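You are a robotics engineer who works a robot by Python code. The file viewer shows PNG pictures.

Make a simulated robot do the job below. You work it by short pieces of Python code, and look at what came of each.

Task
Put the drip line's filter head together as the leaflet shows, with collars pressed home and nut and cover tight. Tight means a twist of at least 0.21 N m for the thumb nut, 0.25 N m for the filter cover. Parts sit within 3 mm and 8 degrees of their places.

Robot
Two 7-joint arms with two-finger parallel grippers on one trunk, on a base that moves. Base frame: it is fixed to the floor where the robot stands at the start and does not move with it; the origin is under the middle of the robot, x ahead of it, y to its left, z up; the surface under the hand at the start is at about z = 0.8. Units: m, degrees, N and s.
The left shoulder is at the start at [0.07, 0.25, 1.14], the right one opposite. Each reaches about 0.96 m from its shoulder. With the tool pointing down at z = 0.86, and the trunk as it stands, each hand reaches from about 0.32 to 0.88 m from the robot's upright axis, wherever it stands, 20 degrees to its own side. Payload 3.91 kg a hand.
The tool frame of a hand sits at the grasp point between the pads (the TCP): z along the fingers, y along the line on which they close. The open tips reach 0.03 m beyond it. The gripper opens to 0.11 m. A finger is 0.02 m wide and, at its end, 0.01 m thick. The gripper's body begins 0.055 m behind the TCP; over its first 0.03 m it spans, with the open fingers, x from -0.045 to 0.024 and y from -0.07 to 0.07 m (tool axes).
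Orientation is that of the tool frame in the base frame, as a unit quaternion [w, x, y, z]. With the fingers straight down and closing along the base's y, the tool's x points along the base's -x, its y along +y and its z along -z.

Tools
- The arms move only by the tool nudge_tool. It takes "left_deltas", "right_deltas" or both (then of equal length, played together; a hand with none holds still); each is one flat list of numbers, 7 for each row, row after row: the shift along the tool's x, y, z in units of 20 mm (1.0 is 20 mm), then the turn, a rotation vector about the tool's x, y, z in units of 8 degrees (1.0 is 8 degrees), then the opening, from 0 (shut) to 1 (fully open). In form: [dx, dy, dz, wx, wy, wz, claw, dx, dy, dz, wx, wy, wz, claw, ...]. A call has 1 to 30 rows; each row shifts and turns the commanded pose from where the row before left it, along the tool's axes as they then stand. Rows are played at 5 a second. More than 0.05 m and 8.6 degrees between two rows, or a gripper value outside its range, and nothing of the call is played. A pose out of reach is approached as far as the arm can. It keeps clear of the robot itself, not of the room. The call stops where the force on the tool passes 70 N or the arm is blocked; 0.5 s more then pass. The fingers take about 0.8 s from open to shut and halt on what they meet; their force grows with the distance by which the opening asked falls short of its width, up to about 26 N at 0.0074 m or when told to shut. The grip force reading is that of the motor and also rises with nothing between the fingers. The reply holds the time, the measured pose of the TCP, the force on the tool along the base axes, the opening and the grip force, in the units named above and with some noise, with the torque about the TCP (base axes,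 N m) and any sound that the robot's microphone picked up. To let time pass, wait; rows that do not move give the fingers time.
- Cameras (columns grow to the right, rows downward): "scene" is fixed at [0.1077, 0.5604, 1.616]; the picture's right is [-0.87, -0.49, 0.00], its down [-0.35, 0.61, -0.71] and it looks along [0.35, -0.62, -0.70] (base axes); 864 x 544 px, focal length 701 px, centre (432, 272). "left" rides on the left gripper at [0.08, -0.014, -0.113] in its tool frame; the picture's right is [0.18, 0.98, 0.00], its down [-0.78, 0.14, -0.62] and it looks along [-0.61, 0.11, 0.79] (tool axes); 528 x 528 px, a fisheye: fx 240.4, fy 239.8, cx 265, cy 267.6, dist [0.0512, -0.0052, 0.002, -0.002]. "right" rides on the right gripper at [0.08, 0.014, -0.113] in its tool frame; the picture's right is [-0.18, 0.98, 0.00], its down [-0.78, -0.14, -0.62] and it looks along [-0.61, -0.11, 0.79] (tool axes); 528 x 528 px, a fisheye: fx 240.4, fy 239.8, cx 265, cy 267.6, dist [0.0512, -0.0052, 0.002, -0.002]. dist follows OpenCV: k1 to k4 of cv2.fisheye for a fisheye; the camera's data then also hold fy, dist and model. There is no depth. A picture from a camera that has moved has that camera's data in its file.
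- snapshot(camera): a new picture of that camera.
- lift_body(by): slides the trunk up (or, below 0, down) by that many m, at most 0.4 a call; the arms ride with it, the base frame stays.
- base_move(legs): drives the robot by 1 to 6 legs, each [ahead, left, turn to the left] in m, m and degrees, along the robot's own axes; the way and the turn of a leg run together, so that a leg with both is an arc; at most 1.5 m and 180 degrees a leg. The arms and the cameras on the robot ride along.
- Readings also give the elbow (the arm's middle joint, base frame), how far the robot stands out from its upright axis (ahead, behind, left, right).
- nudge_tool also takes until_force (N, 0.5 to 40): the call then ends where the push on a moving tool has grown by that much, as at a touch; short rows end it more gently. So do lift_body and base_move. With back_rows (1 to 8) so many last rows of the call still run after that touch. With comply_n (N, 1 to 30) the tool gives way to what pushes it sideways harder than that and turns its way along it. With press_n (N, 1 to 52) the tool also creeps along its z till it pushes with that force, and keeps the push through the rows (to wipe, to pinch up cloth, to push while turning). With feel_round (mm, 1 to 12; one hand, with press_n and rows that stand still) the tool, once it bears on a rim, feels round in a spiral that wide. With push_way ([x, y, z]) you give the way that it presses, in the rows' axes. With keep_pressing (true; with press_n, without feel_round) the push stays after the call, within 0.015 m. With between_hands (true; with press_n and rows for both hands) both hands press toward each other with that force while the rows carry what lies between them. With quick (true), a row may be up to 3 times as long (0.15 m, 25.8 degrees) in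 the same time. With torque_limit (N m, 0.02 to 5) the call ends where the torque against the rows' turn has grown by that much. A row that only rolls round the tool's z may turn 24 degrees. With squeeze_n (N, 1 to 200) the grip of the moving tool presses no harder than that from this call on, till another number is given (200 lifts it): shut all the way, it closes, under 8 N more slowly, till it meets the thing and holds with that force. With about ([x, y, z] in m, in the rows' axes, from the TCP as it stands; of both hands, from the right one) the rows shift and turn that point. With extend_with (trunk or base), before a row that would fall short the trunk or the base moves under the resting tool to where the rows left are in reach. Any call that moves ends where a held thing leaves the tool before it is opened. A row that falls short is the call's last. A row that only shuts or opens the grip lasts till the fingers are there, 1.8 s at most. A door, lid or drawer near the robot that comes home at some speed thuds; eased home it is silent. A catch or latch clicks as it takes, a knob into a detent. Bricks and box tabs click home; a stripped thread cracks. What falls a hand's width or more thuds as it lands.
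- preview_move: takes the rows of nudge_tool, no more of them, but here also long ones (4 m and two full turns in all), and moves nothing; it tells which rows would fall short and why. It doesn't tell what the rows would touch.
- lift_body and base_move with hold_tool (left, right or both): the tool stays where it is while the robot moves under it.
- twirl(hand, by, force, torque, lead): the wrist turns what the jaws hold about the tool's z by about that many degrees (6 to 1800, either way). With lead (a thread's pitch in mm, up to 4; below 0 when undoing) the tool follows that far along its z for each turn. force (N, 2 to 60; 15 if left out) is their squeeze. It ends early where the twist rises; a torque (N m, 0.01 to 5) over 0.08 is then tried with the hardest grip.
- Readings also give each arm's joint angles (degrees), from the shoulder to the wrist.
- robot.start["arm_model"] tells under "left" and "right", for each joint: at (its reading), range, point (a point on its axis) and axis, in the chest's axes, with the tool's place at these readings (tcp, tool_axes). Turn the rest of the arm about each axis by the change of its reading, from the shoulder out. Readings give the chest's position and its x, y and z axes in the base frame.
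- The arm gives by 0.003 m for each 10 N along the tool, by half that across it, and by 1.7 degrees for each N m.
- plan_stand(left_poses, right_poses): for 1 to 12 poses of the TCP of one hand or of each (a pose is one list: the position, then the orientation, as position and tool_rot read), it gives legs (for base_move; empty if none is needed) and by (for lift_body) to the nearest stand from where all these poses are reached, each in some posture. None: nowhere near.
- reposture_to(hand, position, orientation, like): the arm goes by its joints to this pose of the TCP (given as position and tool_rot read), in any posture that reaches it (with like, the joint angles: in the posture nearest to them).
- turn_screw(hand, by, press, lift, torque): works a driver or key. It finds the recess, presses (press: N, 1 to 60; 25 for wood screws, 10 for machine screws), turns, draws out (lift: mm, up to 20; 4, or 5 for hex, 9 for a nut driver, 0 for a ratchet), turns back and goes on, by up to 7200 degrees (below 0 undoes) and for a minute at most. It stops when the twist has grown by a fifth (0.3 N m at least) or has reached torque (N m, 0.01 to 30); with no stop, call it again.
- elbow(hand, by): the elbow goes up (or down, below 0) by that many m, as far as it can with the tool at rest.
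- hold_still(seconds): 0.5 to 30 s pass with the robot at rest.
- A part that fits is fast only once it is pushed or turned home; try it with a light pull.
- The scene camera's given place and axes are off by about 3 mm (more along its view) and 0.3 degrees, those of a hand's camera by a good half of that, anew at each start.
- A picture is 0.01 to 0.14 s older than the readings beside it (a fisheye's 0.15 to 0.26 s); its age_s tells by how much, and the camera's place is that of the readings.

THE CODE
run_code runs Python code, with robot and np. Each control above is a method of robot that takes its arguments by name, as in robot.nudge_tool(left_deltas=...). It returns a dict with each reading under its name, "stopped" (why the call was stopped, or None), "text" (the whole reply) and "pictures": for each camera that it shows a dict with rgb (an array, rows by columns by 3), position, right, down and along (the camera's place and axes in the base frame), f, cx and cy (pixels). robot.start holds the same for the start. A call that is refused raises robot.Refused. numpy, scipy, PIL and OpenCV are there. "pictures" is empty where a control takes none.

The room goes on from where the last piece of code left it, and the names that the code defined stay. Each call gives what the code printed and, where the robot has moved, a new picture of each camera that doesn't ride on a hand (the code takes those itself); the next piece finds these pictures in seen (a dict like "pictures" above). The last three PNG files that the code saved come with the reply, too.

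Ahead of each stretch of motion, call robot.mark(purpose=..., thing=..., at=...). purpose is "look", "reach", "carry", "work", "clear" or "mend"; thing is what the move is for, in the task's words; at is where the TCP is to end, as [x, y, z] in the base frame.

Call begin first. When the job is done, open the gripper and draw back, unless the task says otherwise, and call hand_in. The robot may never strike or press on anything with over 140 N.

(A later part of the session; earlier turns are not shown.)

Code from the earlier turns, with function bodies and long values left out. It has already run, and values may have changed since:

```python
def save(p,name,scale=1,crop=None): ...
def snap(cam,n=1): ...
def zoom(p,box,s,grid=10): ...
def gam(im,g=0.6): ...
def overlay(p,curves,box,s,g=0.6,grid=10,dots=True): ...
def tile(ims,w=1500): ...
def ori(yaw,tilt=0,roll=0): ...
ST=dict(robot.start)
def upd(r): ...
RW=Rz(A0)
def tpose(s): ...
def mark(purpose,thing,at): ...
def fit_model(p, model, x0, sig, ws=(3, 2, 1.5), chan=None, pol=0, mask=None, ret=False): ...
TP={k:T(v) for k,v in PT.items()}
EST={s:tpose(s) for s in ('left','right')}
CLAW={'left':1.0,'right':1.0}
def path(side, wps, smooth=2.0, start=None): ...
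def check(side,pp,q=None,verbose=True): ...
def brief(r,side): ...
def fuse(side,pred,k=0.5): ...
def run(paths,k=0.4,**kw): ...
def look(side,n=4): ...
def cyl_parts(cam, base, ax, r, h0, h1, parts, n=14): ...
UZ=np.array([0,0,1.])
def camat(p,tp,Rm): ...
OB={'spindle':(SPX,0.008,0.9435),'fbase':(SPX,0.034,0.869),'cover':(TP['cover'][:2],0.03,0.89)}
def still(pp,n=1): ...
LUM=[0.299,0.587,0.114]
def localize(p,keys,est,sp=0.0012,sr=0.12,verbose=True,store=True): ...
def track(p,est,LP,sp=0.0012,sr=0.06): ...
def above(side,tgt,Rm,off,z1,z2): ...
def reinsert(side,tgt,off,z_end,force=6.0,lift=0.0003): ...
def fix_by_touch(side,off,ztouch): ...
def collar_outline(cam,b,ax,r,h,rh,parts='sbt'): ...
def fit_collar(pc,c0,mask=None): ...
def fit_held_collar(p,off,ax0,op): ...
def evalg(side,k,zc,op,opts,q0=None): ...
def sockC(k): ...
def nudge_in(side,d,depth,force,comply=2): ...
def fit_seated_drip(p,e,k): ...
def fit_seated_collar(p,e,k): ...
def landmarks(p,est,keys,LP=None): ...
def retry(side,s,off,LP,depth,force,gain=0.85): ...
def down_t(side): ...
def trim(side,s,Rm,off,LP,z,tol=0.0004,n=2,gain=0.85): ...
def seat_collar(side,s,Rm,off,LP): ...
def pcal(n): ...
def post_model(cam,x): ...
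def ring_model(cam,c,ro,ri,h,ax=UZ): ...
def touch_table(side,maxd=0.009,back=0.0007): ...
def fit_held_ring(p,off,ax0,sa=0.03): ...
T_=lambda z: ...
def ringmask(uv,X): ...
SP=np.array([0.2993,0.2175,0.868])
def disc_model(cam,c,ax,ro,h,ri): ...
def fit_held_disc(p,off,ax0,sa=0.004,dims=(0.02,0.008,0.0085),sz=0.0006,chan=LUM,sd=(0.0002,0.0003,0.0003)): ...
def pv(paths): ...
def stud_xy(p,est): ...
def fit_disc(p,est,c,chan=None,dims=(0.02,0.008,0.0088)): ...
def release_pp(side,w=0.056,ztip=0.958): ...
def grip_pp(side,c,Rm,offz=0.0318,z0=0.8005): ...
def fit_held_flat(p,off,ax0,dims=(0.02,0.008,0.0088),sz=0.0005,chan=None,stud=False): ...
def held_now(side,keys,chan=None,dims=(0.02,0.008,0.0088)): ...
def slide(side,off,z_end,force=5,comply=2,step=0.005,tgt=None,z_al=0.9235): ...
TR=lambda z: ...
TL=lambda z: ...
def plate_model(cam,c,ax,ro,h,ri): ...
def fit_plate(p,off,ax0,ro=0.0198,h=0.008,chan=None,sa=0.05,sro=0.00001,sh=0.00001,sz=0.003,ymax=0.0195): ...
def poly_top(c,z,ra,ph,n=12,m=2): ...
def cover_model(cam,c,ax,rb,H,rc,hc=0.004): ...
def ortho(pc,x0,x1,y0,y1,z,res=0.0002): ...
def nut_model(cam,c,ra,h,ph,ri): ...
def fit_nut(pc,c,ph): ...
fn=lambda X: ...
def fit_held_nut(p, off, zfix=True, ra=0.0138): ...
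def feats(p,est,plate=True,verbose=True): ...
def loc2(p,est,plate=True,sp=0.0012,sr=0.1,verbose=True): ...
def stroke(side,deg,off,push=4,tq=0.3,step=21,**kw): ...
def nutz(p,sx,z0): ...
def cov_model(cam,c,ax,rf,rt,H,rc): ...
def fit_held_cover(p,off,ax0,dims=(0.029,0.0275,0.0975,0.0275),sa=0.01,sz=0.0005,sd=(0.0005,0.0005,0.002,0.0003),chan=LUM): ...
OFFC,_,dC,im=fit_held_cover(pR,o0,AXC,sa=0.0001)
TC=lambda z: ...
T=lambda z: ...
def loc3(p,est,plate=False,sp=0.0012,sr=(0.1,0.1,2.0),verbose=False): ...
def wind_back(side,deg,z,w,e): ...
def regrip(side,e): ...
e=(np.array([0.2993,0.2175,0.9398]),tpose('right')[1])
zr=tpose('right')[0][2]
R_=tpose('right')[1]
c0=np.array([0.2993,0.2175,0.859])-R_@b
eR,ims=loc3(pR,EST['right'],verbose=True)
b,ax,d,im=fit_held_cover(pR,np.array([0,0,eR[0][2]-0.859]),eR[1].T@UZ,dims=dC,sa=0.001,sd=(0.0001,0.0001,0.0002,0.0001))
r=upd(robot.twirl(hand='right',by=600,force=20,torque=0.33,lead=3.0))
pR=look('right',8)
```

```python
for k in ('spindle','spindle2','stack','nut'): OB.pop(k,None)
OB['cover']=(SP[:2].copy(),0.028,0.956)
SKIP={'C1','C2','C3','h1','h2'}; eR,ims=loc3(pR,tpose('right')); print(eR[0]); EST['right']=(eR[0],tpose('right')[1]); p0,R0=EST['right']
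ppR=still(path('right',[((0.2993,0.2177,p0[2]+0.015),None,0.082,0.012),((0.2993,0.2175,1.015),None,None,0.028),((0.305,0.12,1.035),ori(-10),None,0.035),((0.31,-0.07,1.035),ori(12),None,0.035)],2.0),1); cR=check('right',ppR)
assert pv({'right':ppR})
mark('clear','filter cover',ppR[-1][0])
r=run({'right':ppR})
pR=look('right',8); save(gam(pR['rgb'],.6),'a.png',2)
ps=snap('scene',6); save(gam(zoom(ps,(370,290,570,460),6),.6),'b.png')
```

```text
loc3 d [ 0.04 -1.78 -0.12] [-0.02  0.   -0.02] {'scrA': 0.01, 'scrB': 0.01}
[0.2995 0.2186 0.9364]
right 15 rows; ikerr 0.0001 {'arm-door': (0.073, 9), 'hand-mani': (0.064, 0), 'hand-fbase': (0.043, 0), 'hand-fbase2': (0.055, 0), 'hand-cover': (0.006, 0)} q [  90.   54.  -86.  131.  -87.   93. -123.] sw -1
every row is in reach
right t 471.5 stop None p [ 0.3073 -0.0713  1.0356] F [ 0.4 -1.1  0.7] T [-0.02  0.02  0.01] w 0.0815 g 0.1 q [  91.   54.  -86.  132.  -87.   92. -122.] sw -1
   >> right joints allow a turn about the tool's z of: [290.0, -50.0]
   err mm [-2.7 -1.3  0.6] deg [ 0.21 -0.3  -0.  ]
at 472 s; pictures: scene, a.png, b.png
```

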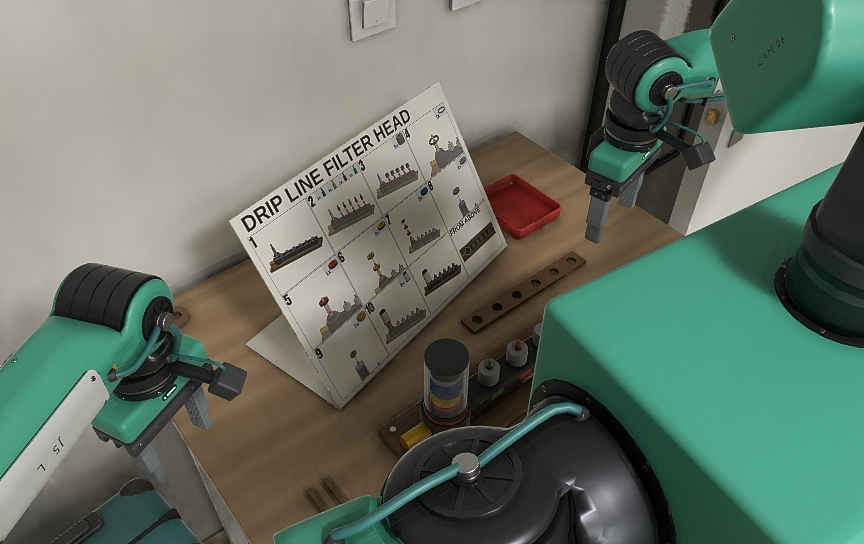

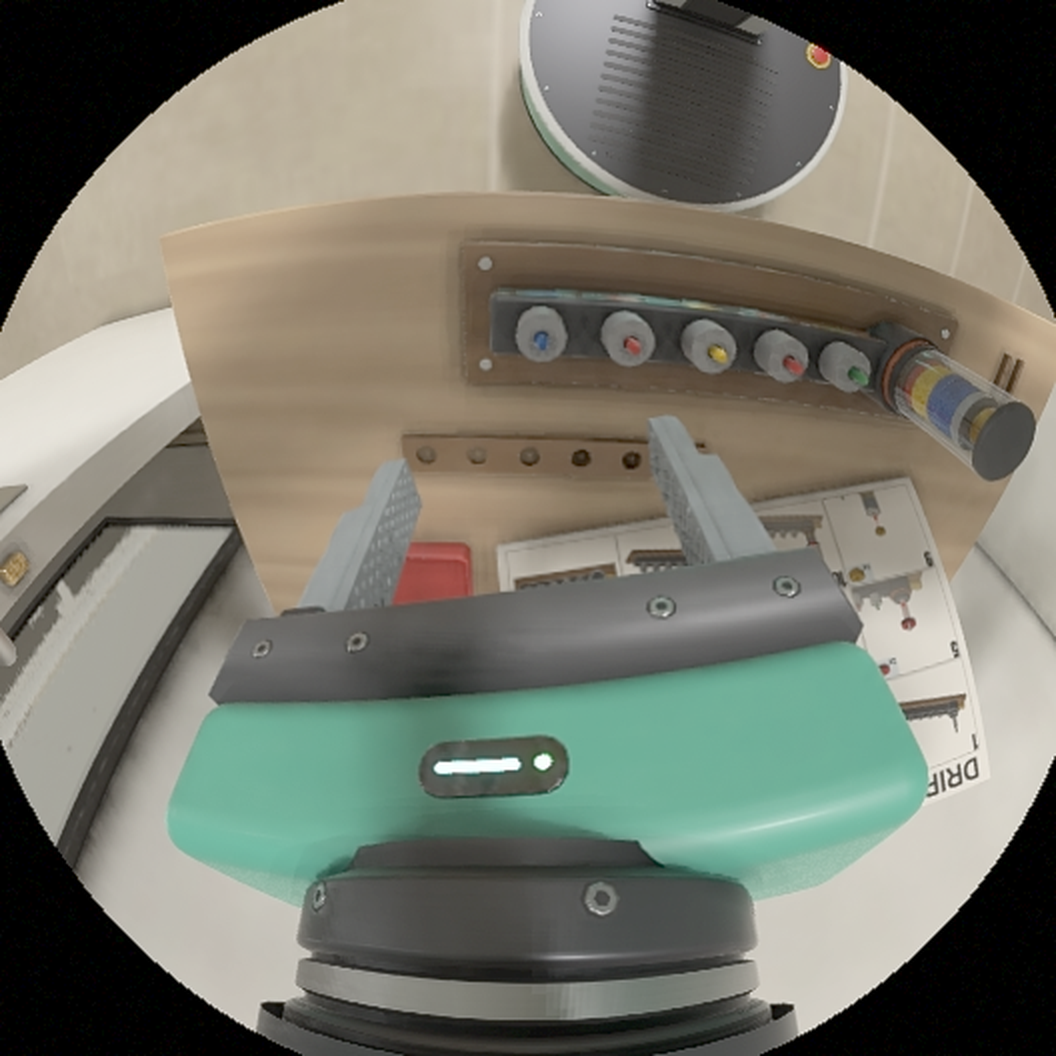

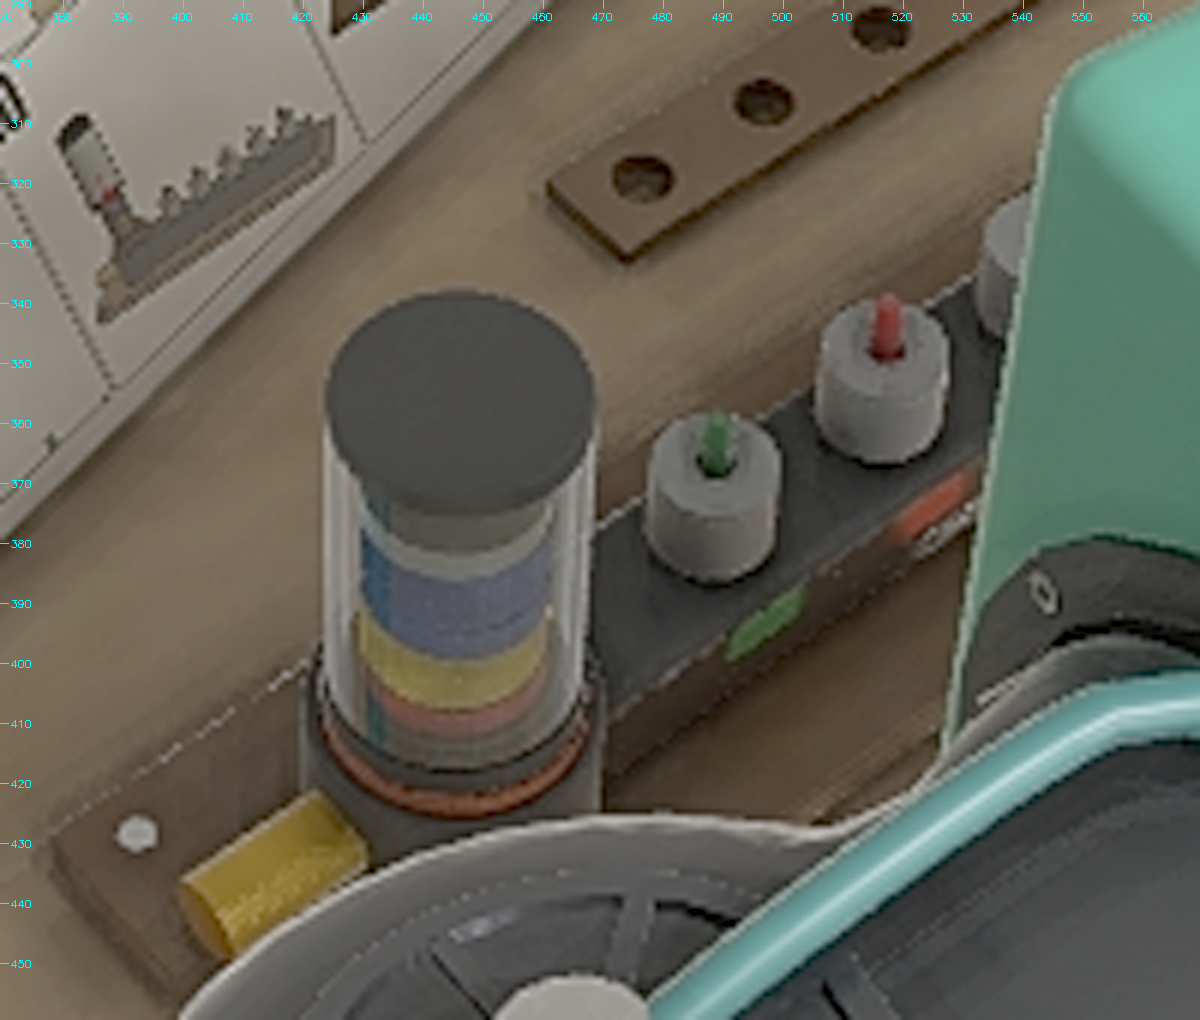

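```python
e=localize(pR,['scrA','scrB','scrC','h2','h3','h4','h5','h6'],EST['right'],store=False); pc=camat(pR,*e); cam=pc['position']
M=landmarks(pR,e,['C1','C2','C3','C4','C5']); print({k:((v-TP[k])[:2]*1000).round(1) for k,v in M.items()})
m=lambda x:cyl_parts(cam,np.array([SP[0]+x[1],SP[1],0.0]),UZ,0.0271,x[0]-0.004,x[0],'bt',24)
f=fit_model(pc,m,[0.955,0],[.003,.001],ws=(3,2,1.5),chan=LUM,pol=1); print('cover top z',f['x'].round(4),'foot',round(f['x'][0]-0.0984,4),f['rms'])
X=[m(f['x'])[0],cyl_parts(cam,np.array([*SP[:2],0.8568]),UZ,0.029,0,0,'b',14)[0]]+[cyl_parts(cam,np.array([*TP[k][:2],0.8504]),UZ,0.0144,0,0.0225,'bt',10)[0] for k in ('C1','C2','C3','C4','C5')]
save(overlay(pc,X,(240,135,528,250),5,g=0.55),'a.png')
print(ST['left_gripper_width'],ST['right_gripper_width'])
```

```text
drop scrA 0.76
loc d [-0.88 -0.64  0.18] [-0.02  0.03  0.08] {'scrB': 0.01, 'scrC': 0.09, 'h2': 0.08, 'h3': 0.06, 'h4': 0.06, 'h5': 0.31}
{'C1': array([0.1, 0.7]), 'C2': array([-0.1,  0.6]), 'C3': array([-0.1,  0.7]), 'C4': array([-0.2,  0.6]), 'C5': array([0. , 0.2])}
cover top z [0.9565 0.0002] foot 0.8581 0.21951725738694713
0.0597 0.0815
at 472 s; pictures: a.png
```

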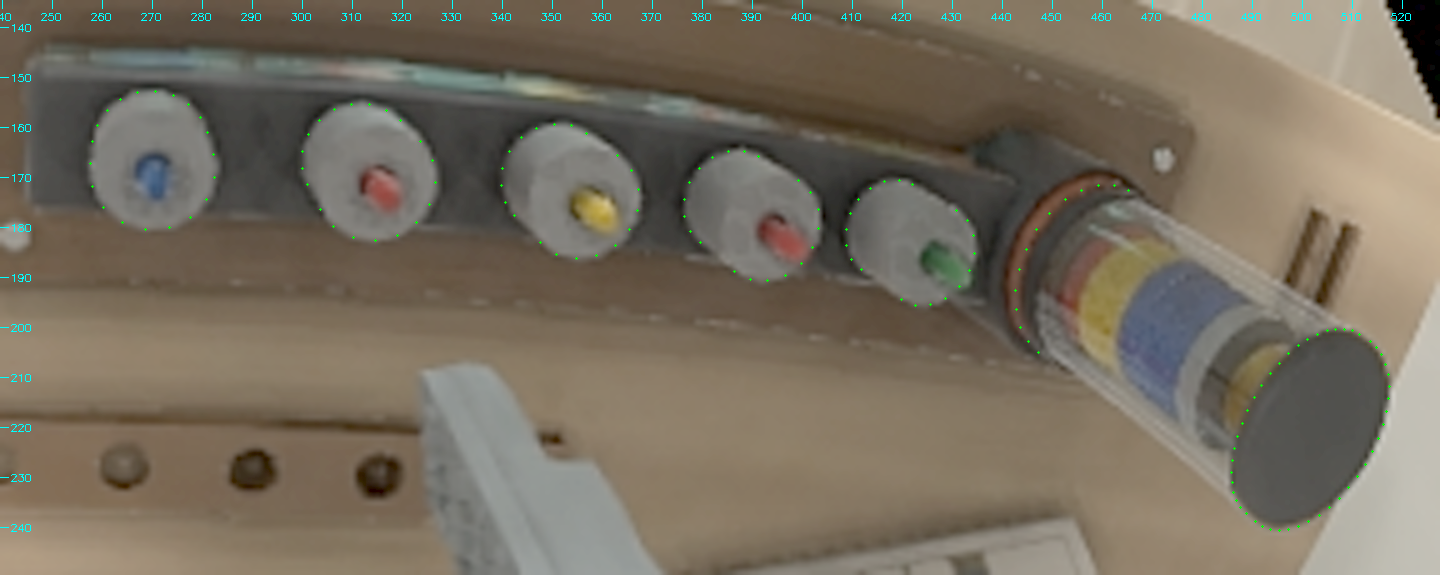

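Request:
hand_in()

```text
Handed in.
```

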